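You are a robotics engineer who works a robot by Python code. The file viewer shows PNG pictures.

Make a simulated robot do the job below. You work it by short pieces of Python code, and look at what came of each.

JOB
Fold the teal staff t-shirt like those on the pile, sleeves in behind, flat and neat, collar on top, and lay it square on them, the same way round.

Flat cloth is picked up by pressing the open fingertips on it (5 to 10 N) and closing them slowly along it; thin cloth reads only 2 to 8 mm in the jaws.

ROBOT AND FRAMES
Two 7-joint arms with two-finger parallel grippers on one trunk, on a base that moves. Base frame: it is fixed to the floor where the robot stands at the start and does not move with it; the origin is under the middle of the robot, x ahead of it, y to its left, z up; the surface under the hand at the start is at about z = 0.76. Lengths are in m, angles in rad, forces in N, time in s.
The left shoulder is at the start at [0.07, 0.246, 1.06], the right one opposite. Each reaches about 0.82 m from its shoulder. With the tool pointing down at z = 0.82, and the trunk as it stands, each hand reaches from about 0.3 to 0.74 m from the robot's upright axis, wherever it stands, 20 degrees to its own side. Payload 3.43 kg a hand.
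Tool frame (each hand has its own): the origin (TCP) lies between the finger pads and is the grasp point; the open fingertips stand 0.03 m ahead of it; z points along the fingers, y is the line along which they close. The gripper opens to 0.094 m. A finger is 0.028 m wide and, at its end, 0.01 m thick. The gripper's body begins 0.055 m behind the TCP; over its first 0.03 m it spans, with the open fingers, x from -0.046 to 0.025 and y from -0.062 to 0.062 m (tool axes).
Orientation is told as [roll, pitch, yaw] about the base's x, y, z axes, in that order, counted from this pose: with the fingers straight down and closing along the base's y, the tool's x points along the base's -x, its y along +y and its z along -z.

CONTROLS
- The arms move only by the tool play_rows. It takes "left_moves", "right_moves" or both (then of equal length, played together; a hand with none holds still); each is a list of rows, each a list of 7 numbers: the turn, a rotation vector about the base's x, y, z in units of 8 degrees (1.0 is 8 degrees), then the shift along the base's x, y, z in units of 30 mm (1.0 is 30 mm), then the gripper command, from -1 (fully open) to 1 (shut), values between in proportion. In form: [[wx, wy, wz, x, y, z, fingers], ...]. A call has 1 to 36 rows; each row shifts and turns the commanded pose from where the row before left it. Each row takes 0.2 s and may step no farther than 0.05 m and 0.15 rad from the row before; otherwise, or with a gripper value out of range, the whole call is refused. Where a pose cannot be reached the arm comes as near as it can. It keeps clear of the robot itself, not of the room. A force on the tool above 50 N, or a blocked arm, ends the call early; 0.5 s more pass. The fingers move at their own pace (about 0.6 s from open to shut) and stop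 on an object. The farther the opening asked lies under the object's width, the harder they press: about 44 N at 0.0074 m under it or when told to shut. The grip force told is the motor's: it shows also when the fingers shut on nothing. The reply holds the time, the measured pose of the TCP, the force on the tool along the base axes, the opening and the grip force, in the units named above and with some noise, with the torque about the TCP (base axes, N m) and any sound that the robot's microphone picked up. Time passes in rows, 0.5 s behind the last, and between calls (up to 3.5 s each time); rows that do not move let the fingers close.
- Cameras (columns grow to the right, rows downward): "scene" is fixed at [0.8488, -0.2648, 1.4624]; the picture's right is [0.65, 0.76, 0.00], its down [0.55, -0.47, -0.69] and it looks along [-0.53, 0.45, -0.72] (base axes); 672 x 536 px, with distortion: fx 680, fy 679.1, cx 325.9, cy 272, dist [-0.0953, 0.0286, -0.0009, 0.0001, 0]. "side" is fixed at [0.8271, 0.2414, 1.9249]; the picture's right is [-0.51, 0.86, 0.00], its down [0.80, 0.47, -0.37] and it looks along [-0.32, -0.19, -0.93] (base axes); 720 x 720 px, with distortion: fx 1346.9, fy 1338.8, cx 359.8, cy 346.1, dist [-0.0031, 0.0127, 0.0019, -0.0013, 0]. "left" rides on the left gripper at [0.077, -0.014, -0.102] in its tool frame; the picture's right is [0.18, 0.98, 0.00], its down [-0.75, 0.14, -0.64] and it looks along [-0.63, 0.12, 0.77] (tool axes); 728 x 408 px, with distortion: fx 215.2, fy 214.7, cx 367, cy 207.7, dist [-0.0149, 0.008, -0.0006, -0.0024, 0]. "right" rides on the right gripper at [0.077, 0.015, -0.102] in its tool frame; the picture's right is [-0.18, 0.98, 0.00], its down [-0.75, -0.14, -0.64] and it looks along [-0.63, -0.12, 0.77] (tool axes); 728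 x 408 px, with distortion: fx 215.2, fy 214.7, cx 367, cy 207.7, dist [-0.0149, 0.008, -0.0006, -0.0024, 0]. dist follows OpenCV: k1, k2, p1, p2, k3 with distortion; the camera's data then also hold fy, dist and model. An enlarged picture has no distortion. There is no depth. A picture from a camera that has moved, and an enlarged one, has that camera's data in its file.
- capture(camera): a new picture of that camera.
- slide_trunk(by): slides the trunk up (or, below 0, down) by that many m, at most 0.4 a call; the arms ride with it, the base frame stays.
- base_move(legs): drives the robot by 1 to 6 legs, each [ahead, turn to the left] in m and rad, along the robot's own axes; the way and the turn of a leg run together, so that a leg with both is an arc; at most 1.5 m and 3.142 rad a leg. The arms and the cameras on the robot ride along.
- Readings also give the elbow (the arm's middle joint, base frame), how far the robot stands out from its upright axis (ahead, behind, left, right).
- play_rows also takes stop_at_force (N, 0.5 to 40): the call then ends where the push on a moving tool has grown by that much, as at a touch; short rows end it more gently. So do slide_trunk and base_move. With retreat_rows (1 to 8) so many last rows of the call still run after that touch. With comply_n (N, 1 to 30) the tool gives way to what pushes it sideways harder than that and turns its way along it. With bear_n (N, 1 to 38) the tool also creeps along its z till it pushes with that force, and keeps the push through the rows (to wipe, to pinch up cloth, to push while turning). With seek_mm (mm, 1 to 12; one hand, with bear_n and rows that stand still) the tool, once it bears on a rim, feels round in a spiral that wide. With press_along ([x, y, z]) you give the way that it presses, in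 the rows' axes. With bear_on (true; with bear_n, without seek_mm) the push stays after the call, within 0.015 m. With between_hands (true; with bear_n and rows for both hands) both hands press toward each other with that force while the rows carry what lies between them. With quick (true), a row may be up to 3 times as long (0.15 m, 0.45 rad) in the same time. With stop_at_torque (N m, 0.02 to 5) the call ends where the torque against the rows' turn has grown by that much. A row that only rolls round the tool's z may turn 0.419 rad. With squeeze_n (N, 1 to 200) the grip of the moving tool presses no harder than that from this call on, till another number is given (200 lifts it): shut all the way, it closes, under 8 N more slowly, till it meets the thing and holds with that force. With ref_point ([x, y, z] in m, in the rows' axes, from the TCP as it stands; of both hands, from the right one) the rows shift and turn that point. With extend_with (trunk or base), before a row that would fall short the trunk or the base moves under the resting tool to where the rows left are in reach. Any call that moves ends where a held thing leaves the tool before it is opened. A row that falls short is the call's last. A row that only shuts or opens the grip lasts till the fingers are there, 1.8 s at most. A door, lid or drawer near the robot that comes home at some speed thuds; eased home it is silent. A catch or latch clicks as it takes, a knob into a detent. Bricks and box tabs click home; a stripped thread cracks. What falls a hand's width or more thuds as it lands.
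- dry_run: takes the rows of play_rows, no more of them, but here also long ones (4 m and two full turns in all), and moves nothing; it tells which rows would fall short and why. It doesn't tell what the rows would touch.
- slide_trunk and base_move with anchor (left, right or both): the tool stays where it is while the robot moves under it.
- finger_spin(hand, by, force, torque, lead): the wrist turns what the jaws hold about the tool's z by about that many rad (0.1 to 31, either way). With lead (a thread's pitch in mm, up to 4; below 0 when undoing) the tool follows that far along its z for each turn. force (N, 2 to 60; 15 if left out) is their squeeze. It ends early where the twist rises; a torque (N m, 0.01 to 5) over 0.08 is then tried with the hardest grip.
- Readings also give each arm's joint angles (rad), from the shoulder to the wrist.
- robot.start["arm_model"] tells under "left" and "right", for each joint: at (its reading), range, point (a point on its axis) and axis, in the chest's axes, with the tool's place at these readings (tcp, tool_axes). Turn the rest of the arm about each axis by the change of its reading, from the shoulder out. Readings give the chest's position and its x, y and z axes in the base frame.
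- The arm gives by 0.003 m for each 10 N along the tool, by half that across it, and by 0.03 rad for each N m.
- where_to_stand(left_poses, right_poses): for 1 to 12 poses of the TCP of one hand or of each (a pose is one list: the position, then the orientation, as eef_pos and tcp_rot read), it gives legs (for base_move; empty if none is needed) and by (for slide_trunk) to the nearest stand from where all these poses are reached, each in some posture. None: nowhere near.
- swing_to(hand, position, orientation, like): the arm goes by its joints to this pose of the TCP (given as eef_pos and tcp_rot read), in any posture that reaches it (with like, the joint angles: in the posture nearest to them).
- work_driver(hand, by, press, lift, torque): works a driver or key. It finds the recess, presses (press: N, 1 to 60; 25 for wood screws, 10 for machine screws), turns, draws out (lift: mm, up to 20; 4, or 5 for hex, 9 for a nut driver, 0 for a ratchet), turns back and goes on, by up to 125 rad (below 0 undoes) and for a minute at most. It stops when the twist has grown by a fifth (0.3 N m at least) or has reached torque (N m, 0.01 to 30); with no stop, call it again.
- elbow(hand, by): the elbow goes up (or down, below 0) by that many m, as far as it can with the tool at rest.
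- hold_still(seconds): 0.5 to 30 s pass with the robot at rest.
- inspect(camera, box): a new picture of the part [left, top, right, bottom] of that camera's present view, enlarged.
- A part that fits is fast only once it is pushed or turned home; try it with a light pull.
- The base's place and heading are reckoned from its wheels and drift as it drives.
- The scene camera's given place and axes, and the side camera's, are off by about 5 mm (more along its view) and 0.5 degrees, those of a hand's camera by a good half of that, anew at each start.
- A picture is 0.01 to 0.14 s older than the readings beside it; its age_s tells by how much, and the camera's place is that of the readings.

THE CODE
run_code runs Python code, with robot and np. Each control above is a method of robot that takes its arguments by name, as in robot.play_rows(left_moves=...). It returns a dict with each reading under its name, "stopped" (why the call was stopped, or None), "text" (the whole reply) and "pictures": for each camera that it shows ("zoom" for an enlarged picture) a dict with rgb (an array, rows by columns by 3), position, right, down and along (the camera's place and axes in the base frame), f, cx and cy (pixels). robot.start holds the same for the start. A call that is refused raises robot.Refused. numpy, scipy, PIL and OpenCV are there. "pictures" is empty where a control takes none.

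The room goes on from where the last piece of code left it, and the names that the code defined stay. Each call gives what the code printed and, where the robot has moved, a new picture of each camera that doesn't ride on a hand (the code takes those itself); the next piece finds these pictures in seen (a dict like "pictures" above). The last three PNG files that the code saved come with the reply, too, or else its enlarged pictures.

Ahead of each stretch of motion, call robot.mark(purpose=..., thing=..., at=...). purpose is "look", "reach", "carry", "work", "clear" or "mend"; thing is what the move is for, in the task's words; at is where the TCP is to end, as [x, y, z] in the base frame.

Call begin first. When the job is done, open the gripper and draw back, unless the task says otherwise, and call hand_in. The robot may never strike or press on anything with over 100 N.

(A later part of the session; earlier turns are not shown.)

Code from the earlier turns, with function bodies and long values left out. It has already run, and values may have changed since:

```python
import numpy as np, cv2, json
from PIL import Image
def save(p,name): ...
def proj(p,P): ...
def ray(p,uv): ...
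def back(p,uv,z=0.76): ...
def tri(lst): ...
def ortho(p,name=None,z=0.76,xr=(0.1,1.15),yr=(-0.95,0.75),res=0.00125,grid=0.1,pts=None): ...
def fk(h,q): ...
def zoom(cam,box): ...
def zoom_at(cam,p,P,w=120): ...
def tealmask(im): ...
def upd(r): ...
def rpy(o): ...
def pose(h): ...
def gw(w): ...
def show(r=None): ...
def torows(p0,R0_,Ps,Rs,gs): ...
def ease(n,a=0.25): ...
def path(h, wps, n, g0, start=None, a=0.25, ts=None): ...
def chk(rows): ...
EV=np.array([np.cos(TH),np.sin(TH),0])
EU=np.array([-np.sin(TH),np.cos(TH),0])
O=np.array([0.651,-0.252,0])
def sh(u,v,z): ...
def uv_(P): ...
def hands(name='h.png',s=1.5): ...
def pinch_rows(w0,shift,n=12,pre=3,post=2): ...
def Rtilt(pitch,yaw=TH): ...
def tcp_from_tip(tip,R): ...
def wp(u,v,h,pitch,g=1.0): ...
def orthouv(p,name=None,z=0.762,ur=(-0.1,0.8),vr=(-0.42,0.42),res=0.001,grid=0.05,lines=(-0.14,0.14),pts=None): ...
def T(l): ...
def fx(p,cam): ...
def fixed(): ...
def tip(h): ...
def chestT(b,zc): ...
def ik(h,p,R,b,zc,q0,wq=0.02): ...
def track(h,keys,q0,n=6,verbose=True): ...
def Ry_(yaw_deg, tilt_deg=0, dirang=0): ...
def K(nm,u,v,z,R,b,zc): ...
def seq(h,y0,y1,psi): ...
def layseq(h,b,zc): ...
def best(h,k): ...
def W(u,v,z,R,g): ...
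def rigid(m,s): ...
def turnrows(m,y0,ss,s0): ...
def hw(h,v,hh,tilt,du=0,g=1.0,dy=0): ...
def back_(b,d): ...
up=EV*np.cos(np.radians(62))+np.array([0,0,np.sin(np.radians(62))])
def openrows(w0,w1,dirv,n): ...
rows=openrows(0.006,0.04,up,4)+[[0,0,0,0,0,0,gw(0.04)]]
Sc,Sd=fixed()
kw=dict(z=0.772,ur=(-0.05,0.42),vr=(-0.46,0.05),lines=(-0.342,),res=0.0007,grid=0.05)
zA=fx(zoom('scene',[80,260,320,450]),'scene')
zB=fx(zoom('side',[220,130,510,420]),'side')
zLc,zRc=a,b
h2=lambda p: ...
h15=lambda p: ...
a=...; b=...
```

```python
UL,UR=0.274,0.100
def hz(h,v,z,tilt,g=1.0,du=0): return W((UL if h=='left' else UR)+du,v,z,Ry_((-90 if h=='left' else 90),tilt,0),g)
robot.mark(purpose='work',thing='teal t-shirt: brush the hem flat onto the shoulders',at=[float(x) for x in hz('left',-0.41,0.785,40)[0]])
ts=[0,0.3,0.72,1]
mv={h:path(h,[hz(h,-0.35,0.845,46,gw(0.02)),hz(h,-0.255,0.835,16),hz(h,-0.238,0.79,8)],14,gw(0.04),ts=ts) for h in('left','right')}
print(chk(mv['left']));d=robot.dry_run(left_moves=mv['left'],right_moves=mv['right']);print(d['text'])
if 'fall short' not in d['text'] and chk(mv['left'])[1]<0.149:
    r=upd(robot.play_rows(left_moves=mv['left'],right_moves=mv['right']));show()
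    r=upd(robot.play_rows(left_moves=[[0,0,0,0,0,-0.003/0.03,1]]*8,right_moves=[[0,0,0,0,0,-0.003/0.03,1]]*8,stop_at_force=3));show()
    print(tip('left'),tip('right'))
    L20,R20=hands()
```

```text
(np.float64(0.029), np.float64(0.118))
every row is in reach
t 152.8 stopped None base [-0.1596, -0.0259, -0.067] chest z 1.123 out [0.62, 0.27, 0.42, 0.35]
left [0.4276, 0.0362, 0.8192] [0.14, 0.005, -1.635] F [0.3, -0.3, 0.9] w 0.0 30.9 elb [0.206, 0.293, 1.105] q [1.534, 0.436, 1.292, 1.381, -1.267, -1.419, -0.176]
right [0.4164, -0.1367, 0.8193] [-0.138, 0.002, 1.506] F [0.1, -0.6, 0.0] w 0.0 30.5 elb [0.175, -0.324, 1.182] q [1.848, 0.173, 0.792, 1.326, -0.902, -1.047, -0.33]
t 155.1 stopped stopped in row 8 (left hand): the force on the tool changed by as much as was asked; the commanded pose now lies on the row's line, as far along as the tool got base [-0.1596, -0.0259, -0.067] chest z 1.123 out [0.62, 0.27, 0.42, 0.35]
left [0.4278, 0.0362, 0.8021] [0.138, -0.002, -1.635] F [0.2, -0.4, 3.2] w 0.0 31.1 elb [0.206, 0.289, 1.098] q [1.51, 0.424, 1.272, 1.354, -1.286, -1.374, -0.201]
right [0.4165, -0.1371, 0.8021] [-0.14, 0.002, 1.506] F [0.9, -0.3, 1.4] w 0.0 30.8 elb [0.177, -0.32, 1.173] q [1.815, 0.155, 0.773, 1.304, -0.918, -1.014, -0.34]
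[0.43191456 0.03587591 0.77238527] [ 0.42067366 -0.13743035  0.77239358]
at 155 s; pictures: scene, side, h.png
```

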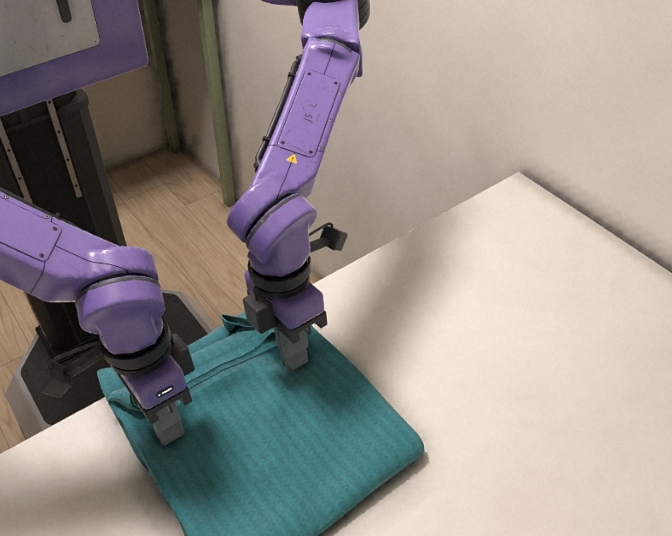

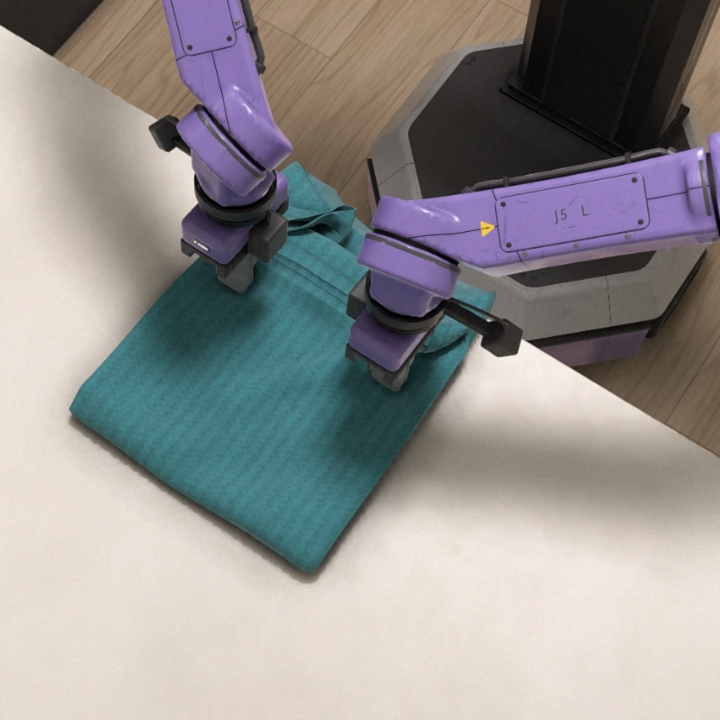

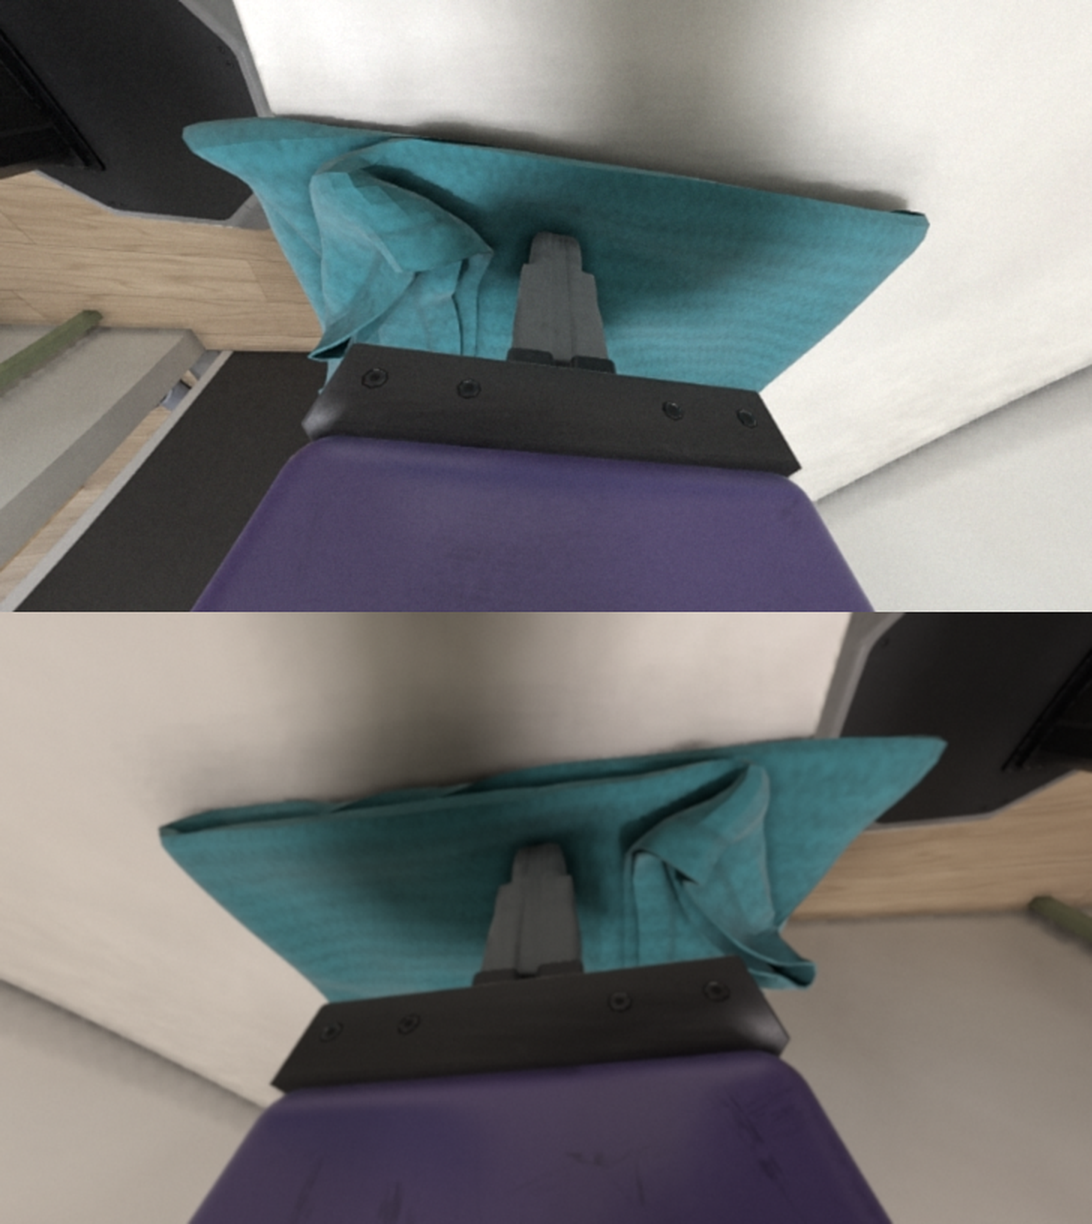

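```python
d=-EV*0.015/4/0.03
rows=[[0,0,0,0,0,0,1]]+[[0,0,0,float(d[0]),float(d[1]),0,1]]*4
r=upd(robot.play_rows(left_moves=rows,right_moves=rows,bear_n=3));show();print(uv_(tip('left')),tip('left'),uv_(tip('right')),tip('right'))
ts=[0,0.12,0.45,0.75,1]
mv={h:path(h,[hz(h,-0.258,0.7795,8),hz(h,-0.31,0.780,12),hz(h,-0.36,0.780,24),hz(h,-0.412,0.778,38)],18,1.0,ts=ts,a=0.2) for h in('left','right')}
print(chk(mv['left']));d=robot.dry_run(left_moves=mv['left'],right_moves=mv['right']);print(d['text'])
if 'fall short' not in d['text']:
    r=upd(robot.play_rows(left_moves=mv['left'],right_moves=mv['right']));show()
    L21,R21=hands()
    zA=fx(zoom('scene',[70,250,320,450]),'scene');zB=fx(zoom('side',[220,110,530,420]),'side')
    Image.fromarray(np.hstack([zA['rgb'][:536],cv2.resize(zB['rgb'],(536,536))])).save('z.png')
```

```text
t 157.0 stopped None base [-0.1596, -0.0259, -0.067] chest z 1.1231 out [0.61, 0.27, 0.42, 0.35]
left [0.4128, 0.0373, 0.8012] [0.14, -0.003, -1.635] F [2.0, -0.2, 3.9] w 0.0 31.4 elb [0.204, 0.298, 1.101] q [1.525, 0.454, 1.251, 1.433, -1.306, -1.361, -0.154]
right [0.4019, -0.1361, 0.8002] [-0.143, 0.002, 1.506] F [1.1, -0.8, 3.4] w 0.0 29.8 elb [0.175, -0.323, 1.181] q [1.847, 0.164, 0.749, 1.379, -0.948, -0.974, -0.298]
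(0.2736, -0.2518) [0.41697195 0.03694247 0.77149365] (0.0999, -0.2516) [ 0.40616258 -0.1364361   0.77050627]
(np.float64(0.016), np.float64(0.068))
every row is in reach
t 161.5 stopped None base [-0.1596, -0.0259, -0.067] chest z 1.1235 out [0.42, 0.27, 0.48, 0.31]
left [0.2386, 0.0484, 0.8006] [0.66, 0.003, -1.634] F [1.3, 0.2, 1.5] w 0.0 31.3 elb [0.182, 0.352, 1.097] q [1.529, 0.642, 0.981, 2.321, -2.201, -1.653, 0.92]
right [0.2278, -0.1253, 0.8006] [-0.658, -0.002, 1.513] F [0.9, -0.6, 0.2] w 0.0 30.4 elb [0.156, -0.266, 1.249] q [2.107, -0.04, 0.585, 2.271, -2.11, -1.154, 1.389]
at 162 s; pictures: scene, side, h.png, z.png
```

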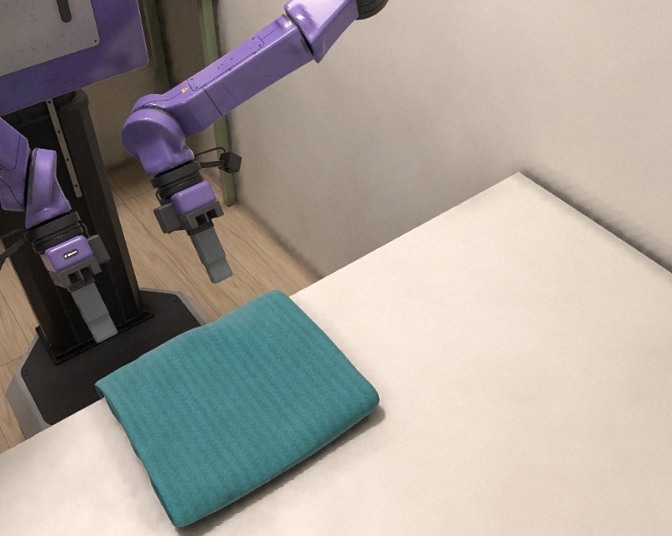

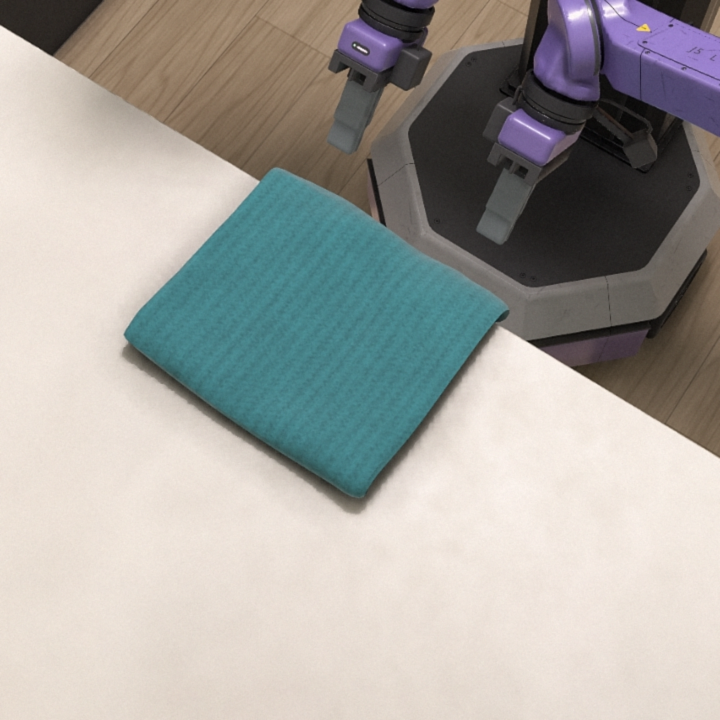

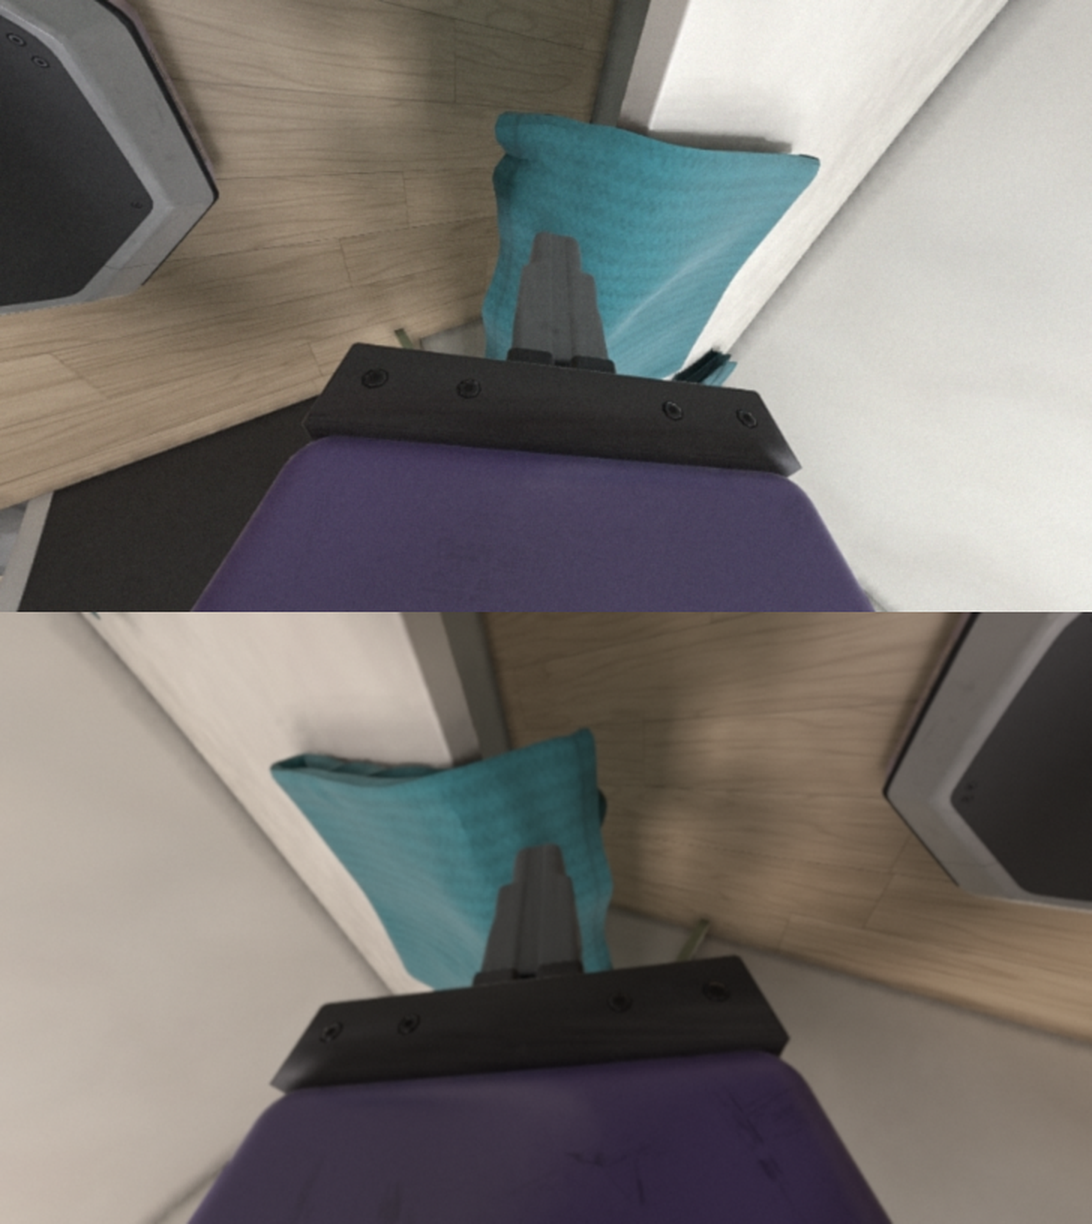

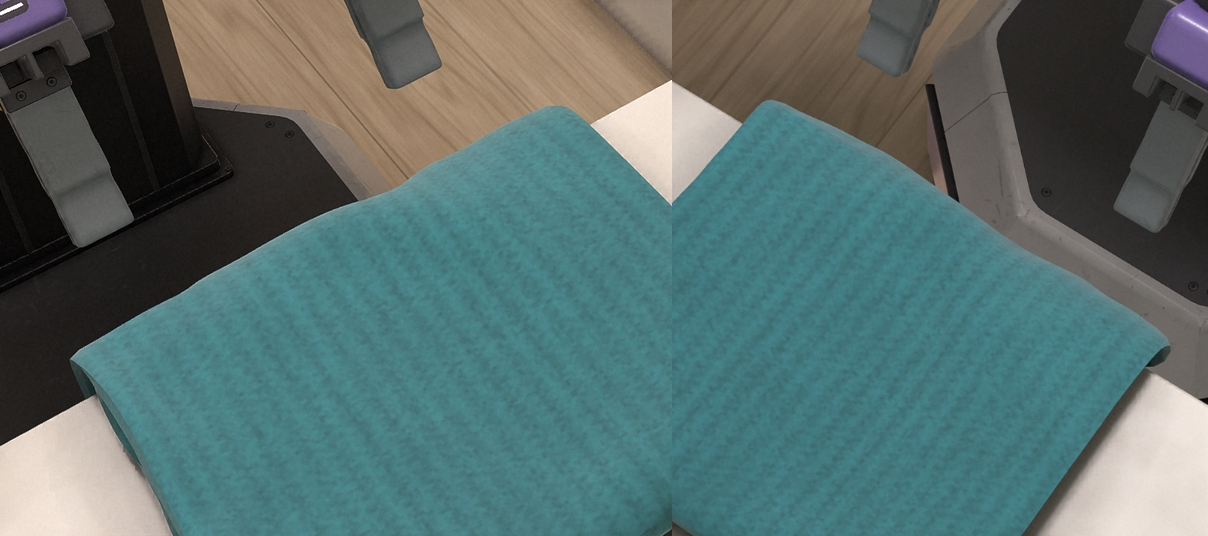

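```python
a=zoom('left',[290,50,570,260]);b=zoom('right',[160,50,440,260]);zLc,zRc=a,b
def enh(p,lo=None):
    im=p['rgb'].astype(float);return np.clip(255*(im/255)**0.7,0,255).astype(np.uint8)
Image.fromarray(np.vstack([enh(a),enh(b)])).resize((1092,1227),Image.LANCZOS).save('z.png')
Sc,Sd=fixed()
kw=dict(z=0.772,ur=(-0.05,0.42),vr=(-0.46,0.05),lines=(-0.342,),res=0.0007,grid=0.05)
Image.fromarray(np.hstack([orthouv(Sc,**kw),orthouv(Sd,**kw)])).save('o.png')
def backu(p,px,u0):
    o,d=ray(p,px);t=(u0-(o-O)@EU)/(d@EU);X=o+d*t;return uv_(X),round(X[2],4)
print('L hem corner',backu(L21,(497/1.5,120/1.5),0.315),'R hem corner',backu(R21,(592/1.5,118/1.5),0.06))
```

```text
L hem corner ((0.315, -0.3998), np.float64(0.7018)) R hem corner ((0.06, -0.3918), np.float64(0.7006))
at 162 s; pictures: z.png, o.png
```

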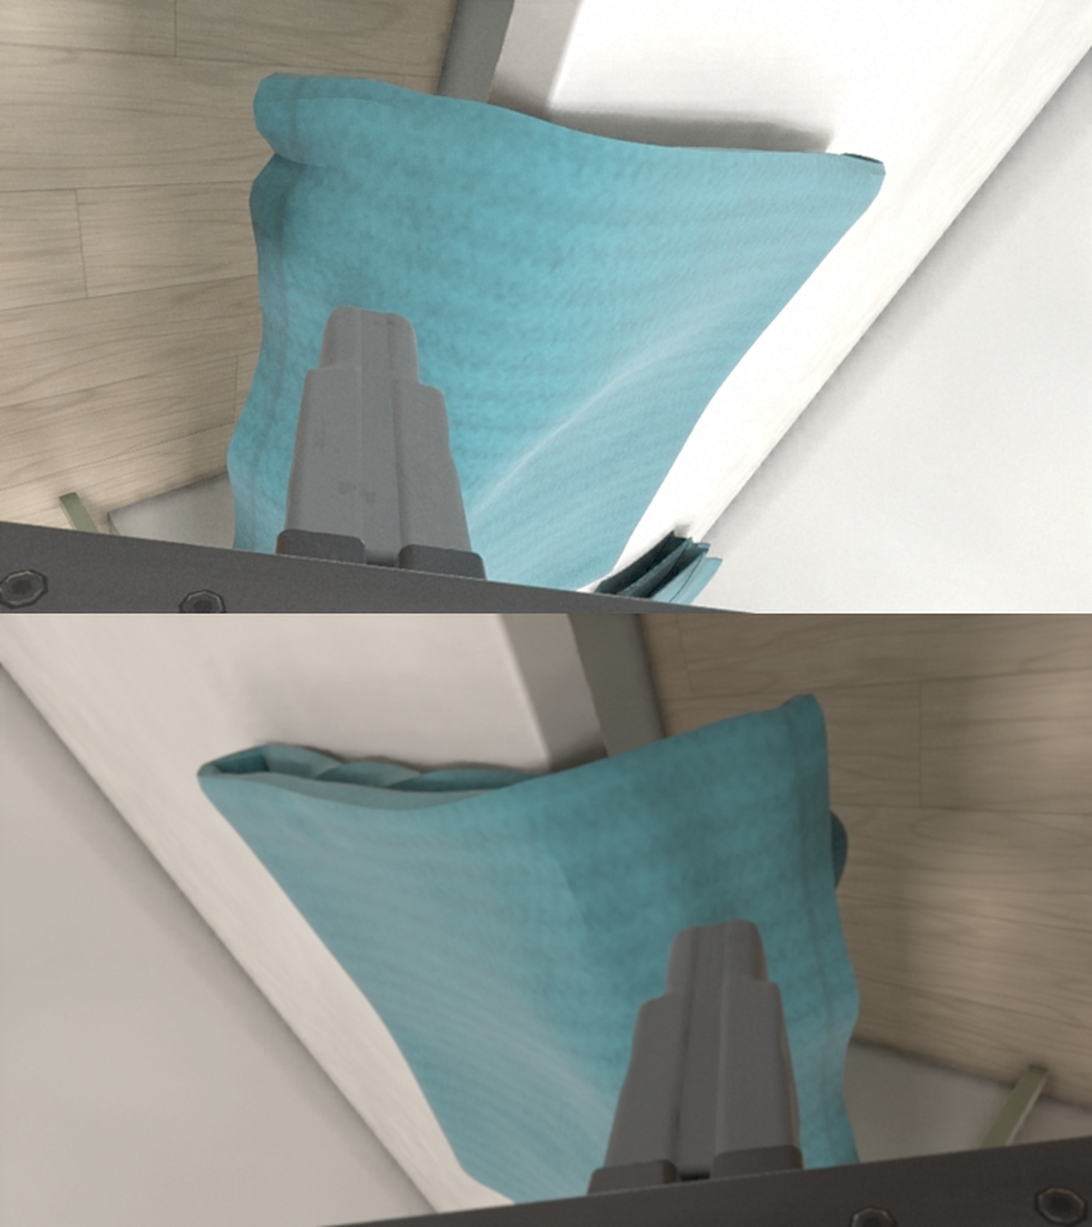

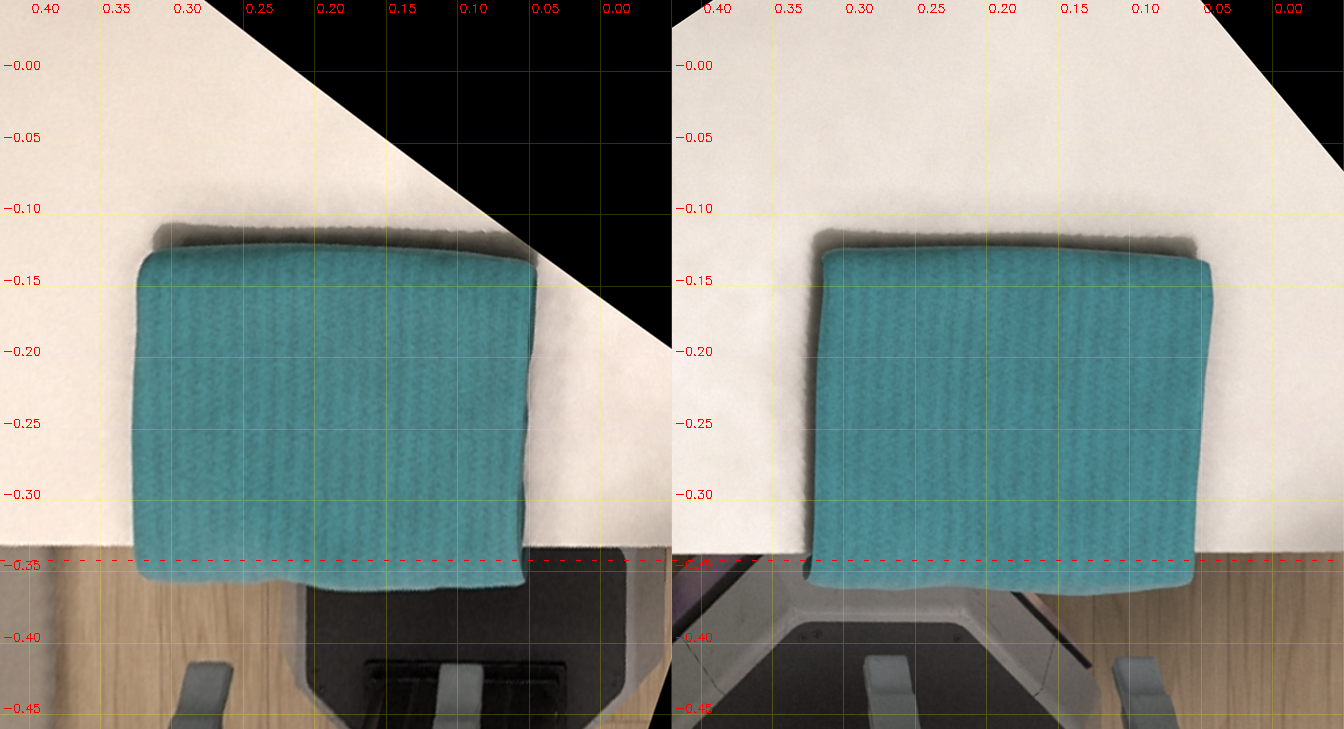

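```python
robot.mark(purpose='mend',thing='teal t-shirt: draw the folded shirt back onto the table',at=[float(x) for x in hz('left',-0.163,0.773,15)[0]])
ts=[0,0.25,0.75,1]
mv={h:path(h,[hz(h,-0.385,0.815,32),hz(h,-0.255,0.815,18),hz(h,-0.225,0.785,15)],12,1.0,ts=ts) for h in('left','right')}
d=EV*0.062/8/0.03;drag=[[0,0,0,float(d[0]),float(d[1]),0,1]]*8
print(chk(mv['left']));dd=robot.dry_run(left_moves=mv['left']+[[0,0,0,0,0,-0.4,1]]+drag,right_moves=mv['right']+[[0,0,0,0,0,-0.4,1]]+drag);print(dd['text'])
if 'fall short' not in dd['text']:
    r=upd(robot.play_rows(left_moves=mv['left'],right_moves=mv['right']))
    r=upd(robot.play_rows(left_moves=[[0,0,0,0,0,-0.003/0.03,1]]*7,right_moves=[[0,0,0,0,0,-0.003/0.03,1]]*7,stop_at_force=3));show()
    print(uv_(tip('left')),tip('left'),tip('right'))
    s=np.diff(np.r_[0,ease(10)]);rows=[[0,0,0,0,0,0,1]]*2+[[0,0,0,float(EV[0]*0.062*k/0.03),float(EV[1]*0.062*k/0.03),0,1] for k in s]
    r=upd(robot.play_rows(left_moves=rows,right_moves=rows,bear_n=4));show()
    L22,R22=hands()
    Sc,Sd=fixed()
    Image.fromarray(np.hstack([orthouv(Sc,**kw),orthouv(Sd,**kw)])).save('o.png')
```

```text
(np.float64(0.035), np.float64(0.054))
every row is in reach
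t 166.5 stopped stopped in row 7 (left hand): the force on the tool changed by as much as was asked; the commanded pose now lies on the row's line, as far along as the tool got base [-0.1596, -0.0259, -0.067] chest z 1.1229 out [0.62, 0.27, 0.42, 0.33]
left [0.4353, 0.036, 0.8015] [0.269, 0.004, -1.632] F [0.9, -0.1, 3.0] w 0.0 31.1 elb [0.205, 0.296, 1.101] q [1.527, 0.447, 1.234, 1.431, -1.464, -1.272, -0.117]
right [0.4247, -0.1369, 0.8006] [-0.267, 0.003, 1.503] F [1.0, -0.5, 2.2] w 0.0 30.2 elb [0.176, -0.31, 1.188] q [1.876, 0.112, 0.675, 1.372, -1.056, -0.838, -0.244]
(0.274, -0.2254) [0.44326517 0.03562779 0.77257912] [ 0.4325911  -0.13752282  0.77166313]
t 169.4 stopped None base [-0.1596, -0.0259, -0.067] chest z 1.1229 out [0.68, 0.27, 0.38, 0.32]
left [0.4968, 0.0327, 0.8055] [0.269, 0.005, -1.632] F [0.1, -0.1, 0.7] w 0.0 30.9 elb [0.213, 0.253, 1.092] q [1.492, 0.297, 1.267, 1.079, -1.349, -1.258, -0.351]
right [0.4857, -0.1409, 0.8026] [-0.264, 0.003, 1.503] F [-0.3, -0.9, 0.4] w 0.0 30.2 elb [0.184, -0.292, 1.144] q [1.719, 0.054, 0.759, 0.998, -0.902, -0.977, -0.476]
at 171 s; pictures: scene, side, h.png, o.png
```

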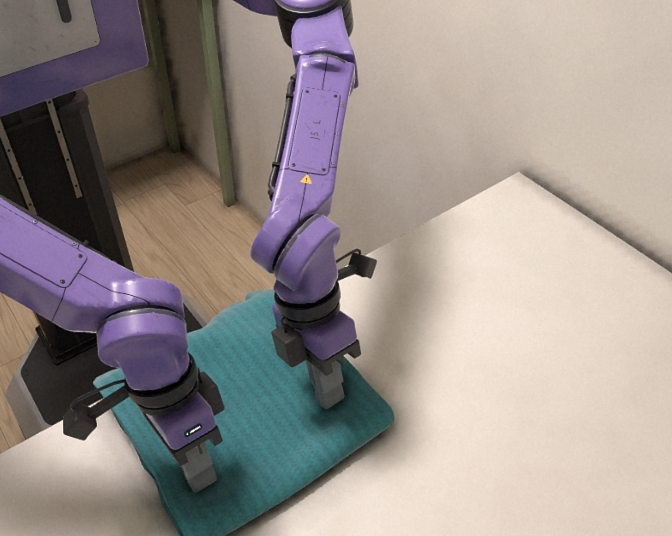

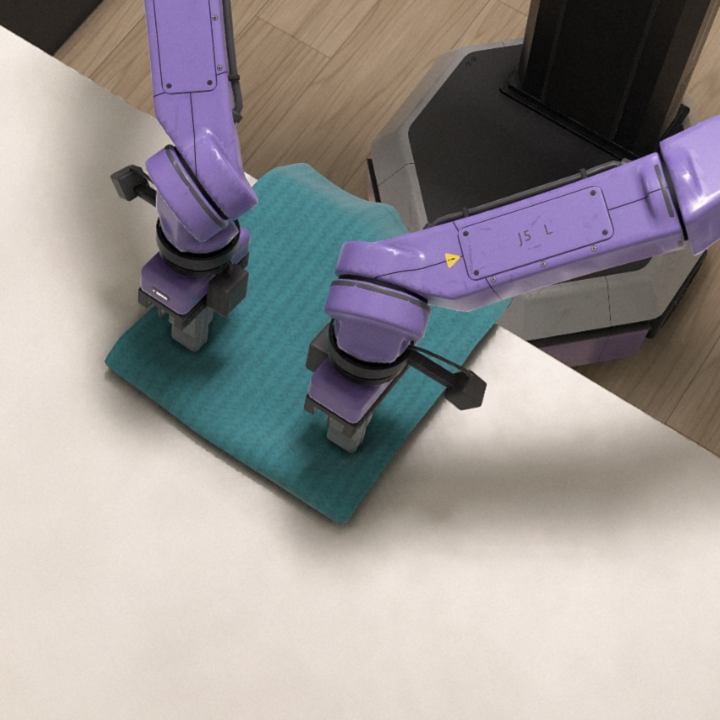

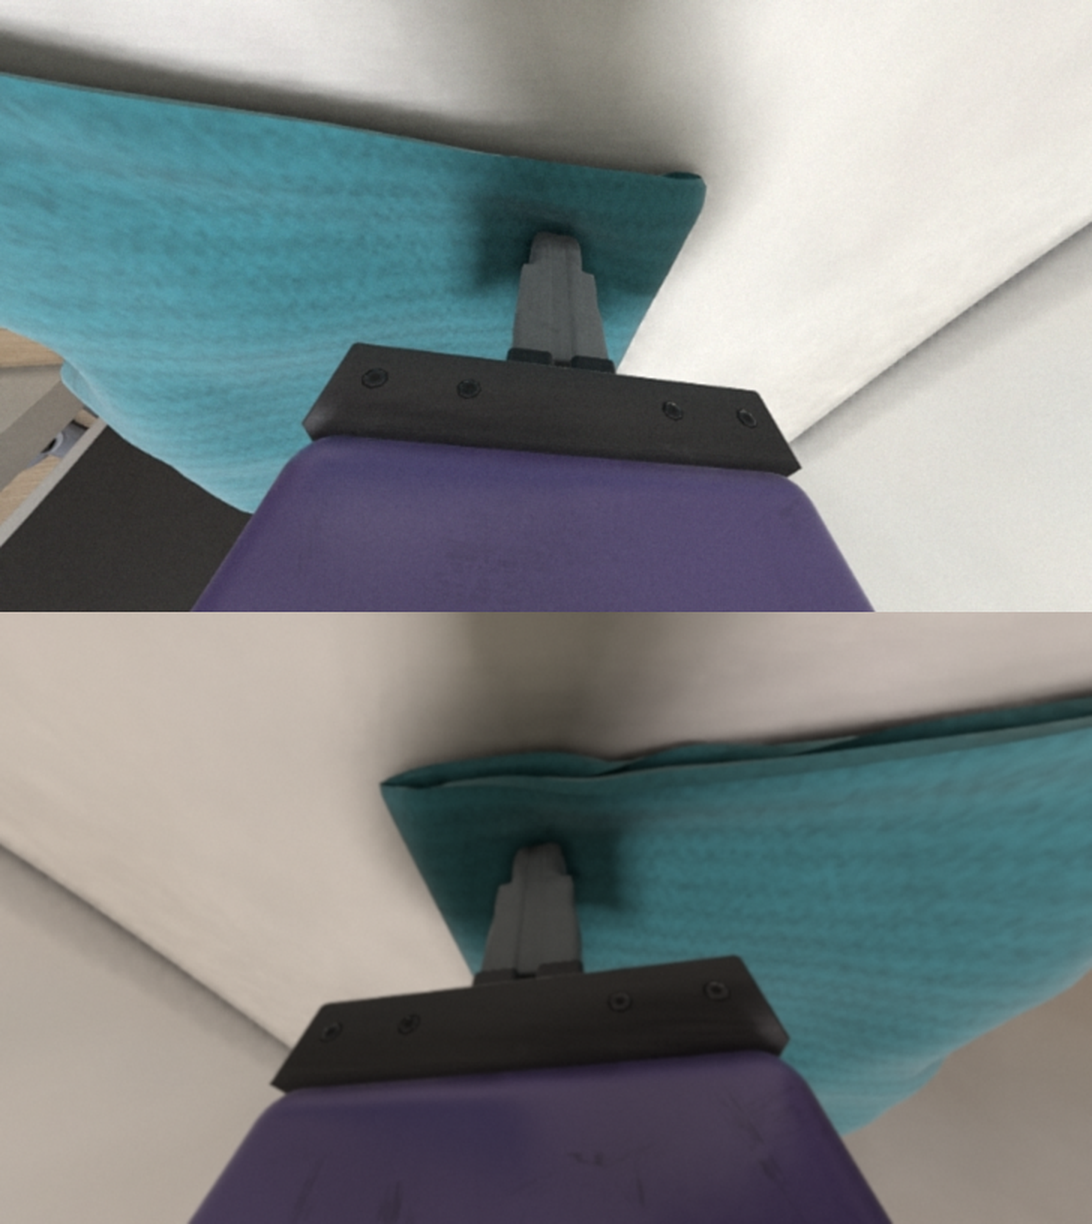

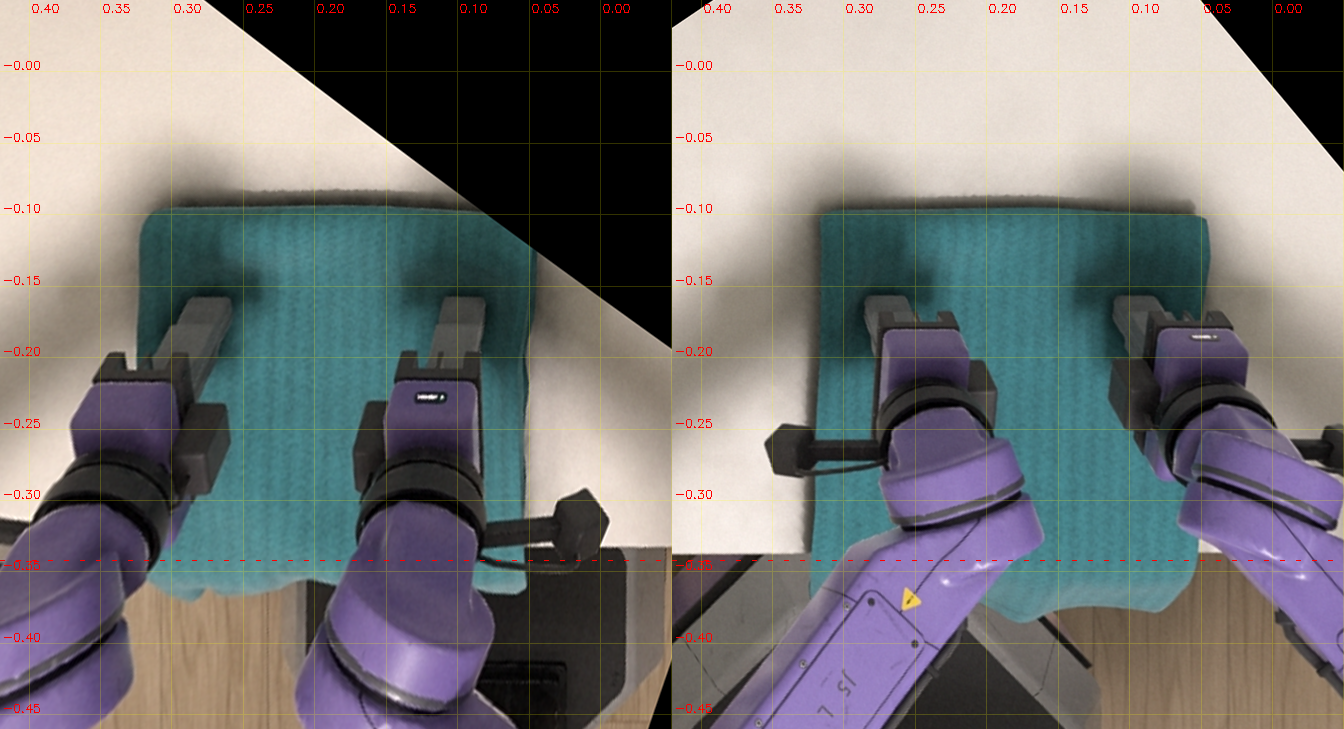

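```python
zA=fx(zoom('scene',[75,345,175,425]),'scene');zA2=fx(zoom('scene',[180,270,300,366]),'scene');zB=fx(zoom('side',[240,140,420,320]),'side')
Image.fromarray(np.hstack([enh(zA)[:536],enh(zA2)[:536]])).save('a.png');Image.fromarray(enh(zB)).save('b.png')
a=zoom('left',[0,0,260,340]);b=zoom('right',[468,0,728,360]);Image.fromarray(np.hstack([enh(a),enh(b)])).save('z.png')
print(r['text'])
```

```text
t: 169.4
left_eef_pos: [0.4968, 0.0327, 0.8055]
left_tcp_rot: [0.269, 0.005, -1.632]
left_force: [0.1, -0.1, 0.7]
left_torque: [-0.03, 0.09, 0.0]
left_gripper_width: 0.0
left_gripper_force: 30.9
left_joint angles: [1.492, 0.297, 1.267, 1.079, -1.349, -1.258, -0.351]
left_elbow: [0.213, 0.253, 1.092]
right_eef_pos: [0.4857, -0.1409, 0.8026]
right_tcp_rot: [-0.264, 0.003, 1.503]
right_force: [-0.3, -0.9, 0.4]
right_torque: [0.09, 0.01, 0.03]
right_gripper_width: 0.0
right_gripper_force: 30.2
right_joint angles: [1.719, 0.054, 0.759, 0.998, -0.902, -0.977, -0.476]
right_elbow: [0.184, -0.292, 1.144]
left joints allow a turn about the tool's z of: [2.618, -4.189]
right joints allow a turn about the tool's z of: [4.014, -2.618]
trunk travel left (down, up): [-0.703, 0.137]
robot x, y, heading: [-0.1596, -0.0259, -0.067]
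stands out: [0.68, 0.27, 0.38, 0.32]
chest position: [-0.1598, -0.0266, 1.1229]
chest axes: [[0.9978, -0.066, 0.0001], [0.066, 0.9978, 0.0], [-0.0001, 0.0, 1.0]]
at 177 s; pictures: a.png, b.png, z.png
```

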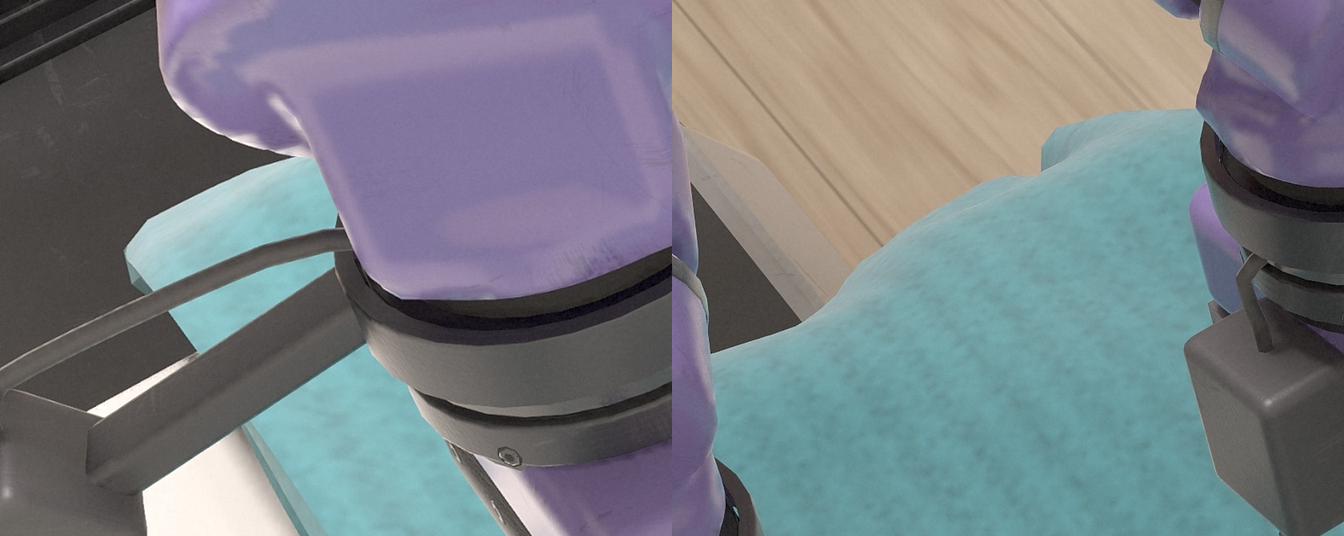

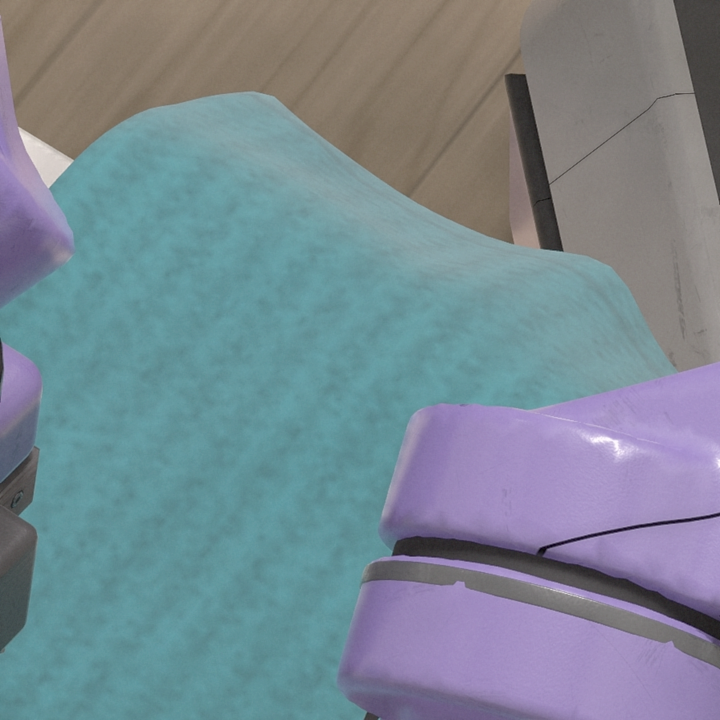

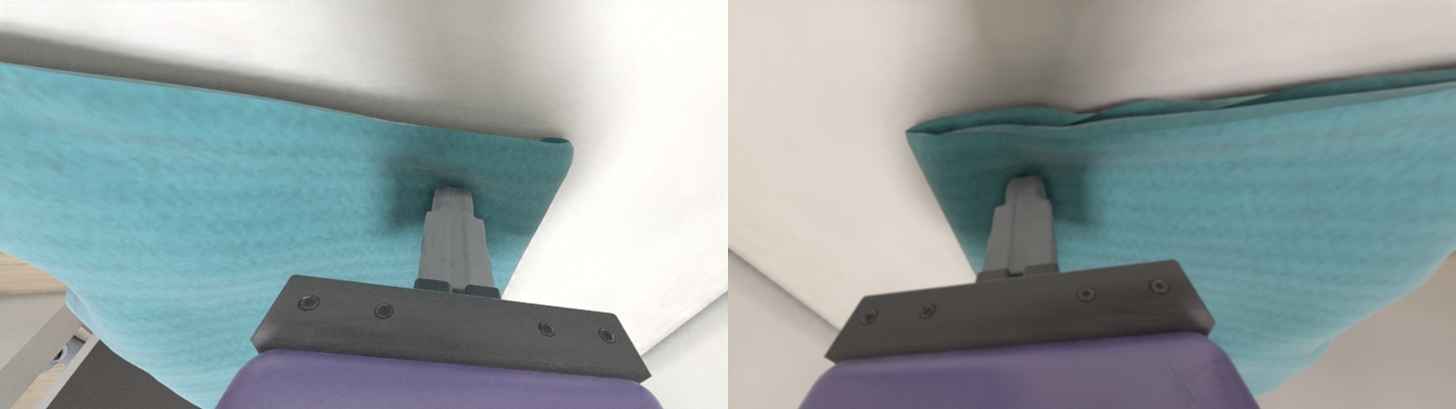

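```python
s=np.diff(np.r_[0,ease(8)]);rows=[[0,0,0,0,0,0,1]]*5+[[0,0,0,float(EV[0]*0.035*k/0.03),float(EV[1]*0.035*k/0.03),0,1] for k in s]
print(robot.dry_run(left_moves=rows,right_moves=rows)['text'])
r=upd(robot.play_rows(left_moves=rows,right_moves=rows,bear_n=7));show()
Sc,Sd=fixed()
Image.fromarray(np.hstack([orthouv(Sc,**kw),orthouv(Sd,**kw)])).save('o.png')
```

```text
every row is in reach
t 184.5 stopped None base [-0.1596, -0.0259, -0.067] chest z 1.1229 out [0.72, 0.27, 0.34, 0.31]
left [0.532, 0.0303, 0.8008] [0.264, 0.0, -1.632] F [-1.3, -0.5, 3.1] w 0.0 31.2 elb [0.214, 0.21, 1.077] q [1.438, 0.148, 1.3, 0.754, -1.271, -1.257, -0.546]
right [0.5214, -0.1432, 0.7995] [-0.265, 0.002, 1.503] F [-1.2, -0.6, 3.5] w 0.0 29.7 elb [0.184, -0.262, 1.102] q [1.569, -0.044, 0.822, 0.639, -0.806, -1.091, -0.646]
at 185 s; pictures: scene, side, o.png
```

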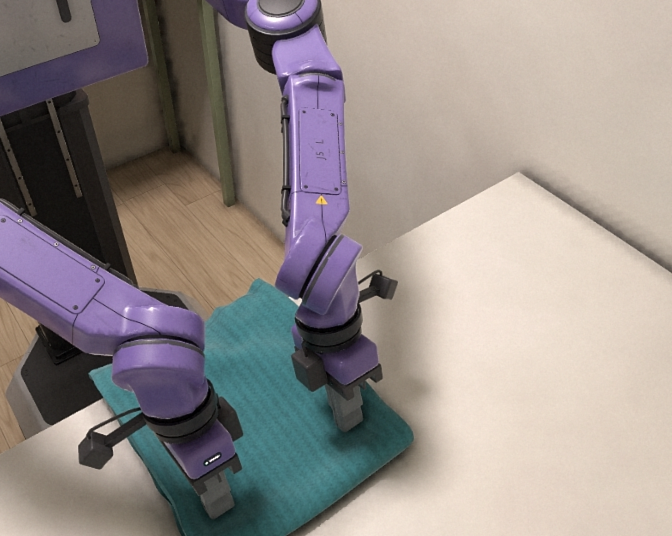

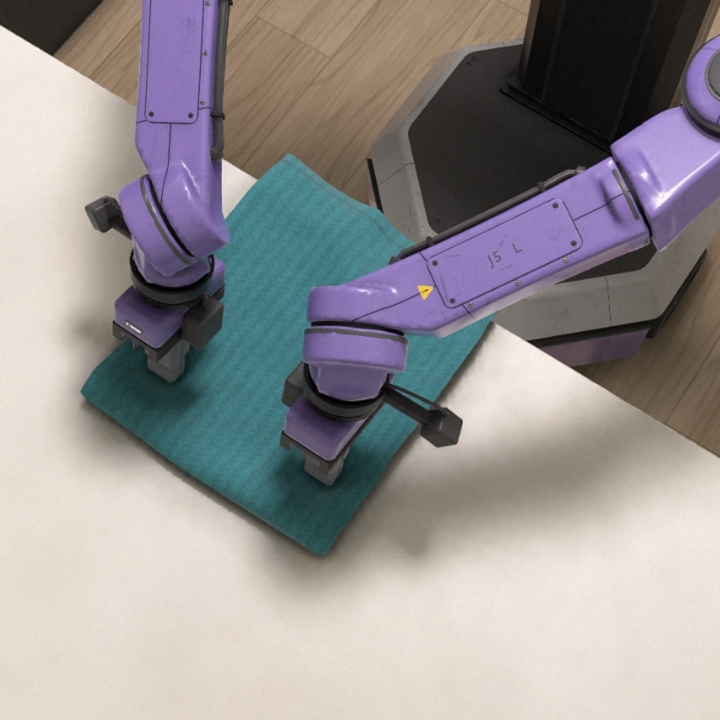

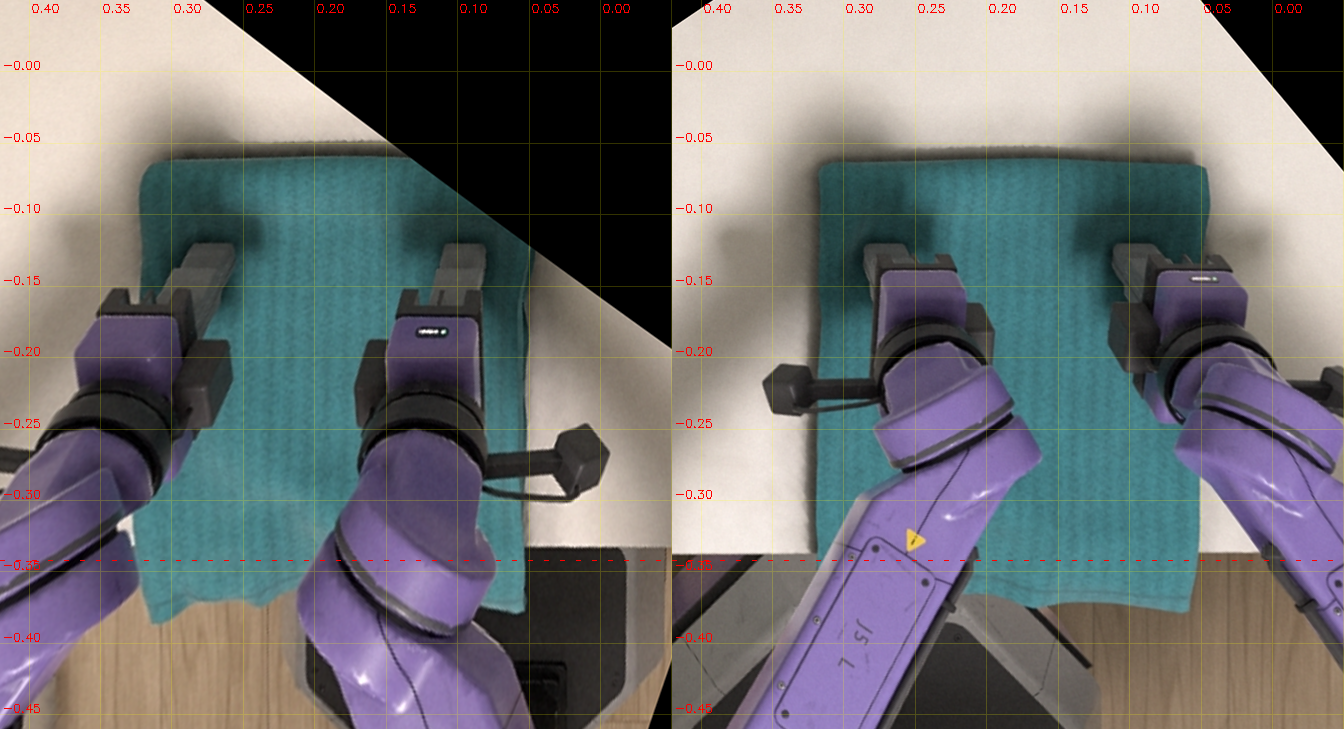

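```python
UL,UR=0.283,0.094
robot.mark(purpose='reach',thing='teal t-shirt, folded: its overhanging collar end',at=[float(x) for x in hz('left',-0.35,0.765,72)[0]])
ts=[0,0.14,0.62,0.84,1]
mv={h:path(h,[hz(h,-0.145,0.812,18,1.0,du=(-0.007 if h=='left' else 0.005)),hz(h,-0.36,0.835,45,gw(0.04)),hz(h,-0.43,0.805,64,-1),hz(h,-0.435,0.765,74,-1)],22,1.0,ts=ts,a=0.2) for h in('left','right')}
print(chk(mv['left']));d=robot.dry_run(left_moves=mv['left'],right_moves=mv['right']);print(d['text'])
if 'fall short' not in d['text']:
    r=upd(robot.play_rows(left_moves=mv['left'],right_moves=mv['right']));show()
    L23,R23=hands()
    zLc=zoom('left',[250,40,500,250]);zRc=zoom('right',[230,40,480,250])
    Image.fromarray(np.vstack([enh(zLc),enh(zRc)])).resize((1092,1227),Image.LANCZOS).save('z.png')
    zA=fx(zoom('scene',[70,250,320,450]),'scene');zB=fx(zoom('side',[220,110,530,420]),'side')
    Image.fromarray(np.hstack([zA['rgb'][:536],cv2.resize(zB['rgb'],(536,536))])).save('z2.png')
```

```text
(np.float64(0.033), np.float64(0.085))
every row is in reach
t 190.5 stopped None base [-0.1597, -0.0259, -0.067] chest z 1.1222 out [0.42, 0.27, 0.43, 0.31]
left [0.2072, 0.06, 0.7714] [1.293, -0.002, -1.634] F [1.1, 0.3, 2.3] w 0.094 0.2 elb [0.179, 0.305, 1.009] q [1.222, 0.445, 0.712, 2.173, -2.601, -2.443, 1.635]
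right [0.1947, -0.1297, 0.7713] [-1.29, 0.002, 1.513] F [0.6, -1.1, 1.2] w 0.094 0.0 elb [0.178, -0.221, 1.098] q [1.58, -0.218, 0.433, 2.126, -1.841, -2.487, 2.285]
at 191 s; pictures: scene, side, h.png, z.png, z2.png
```

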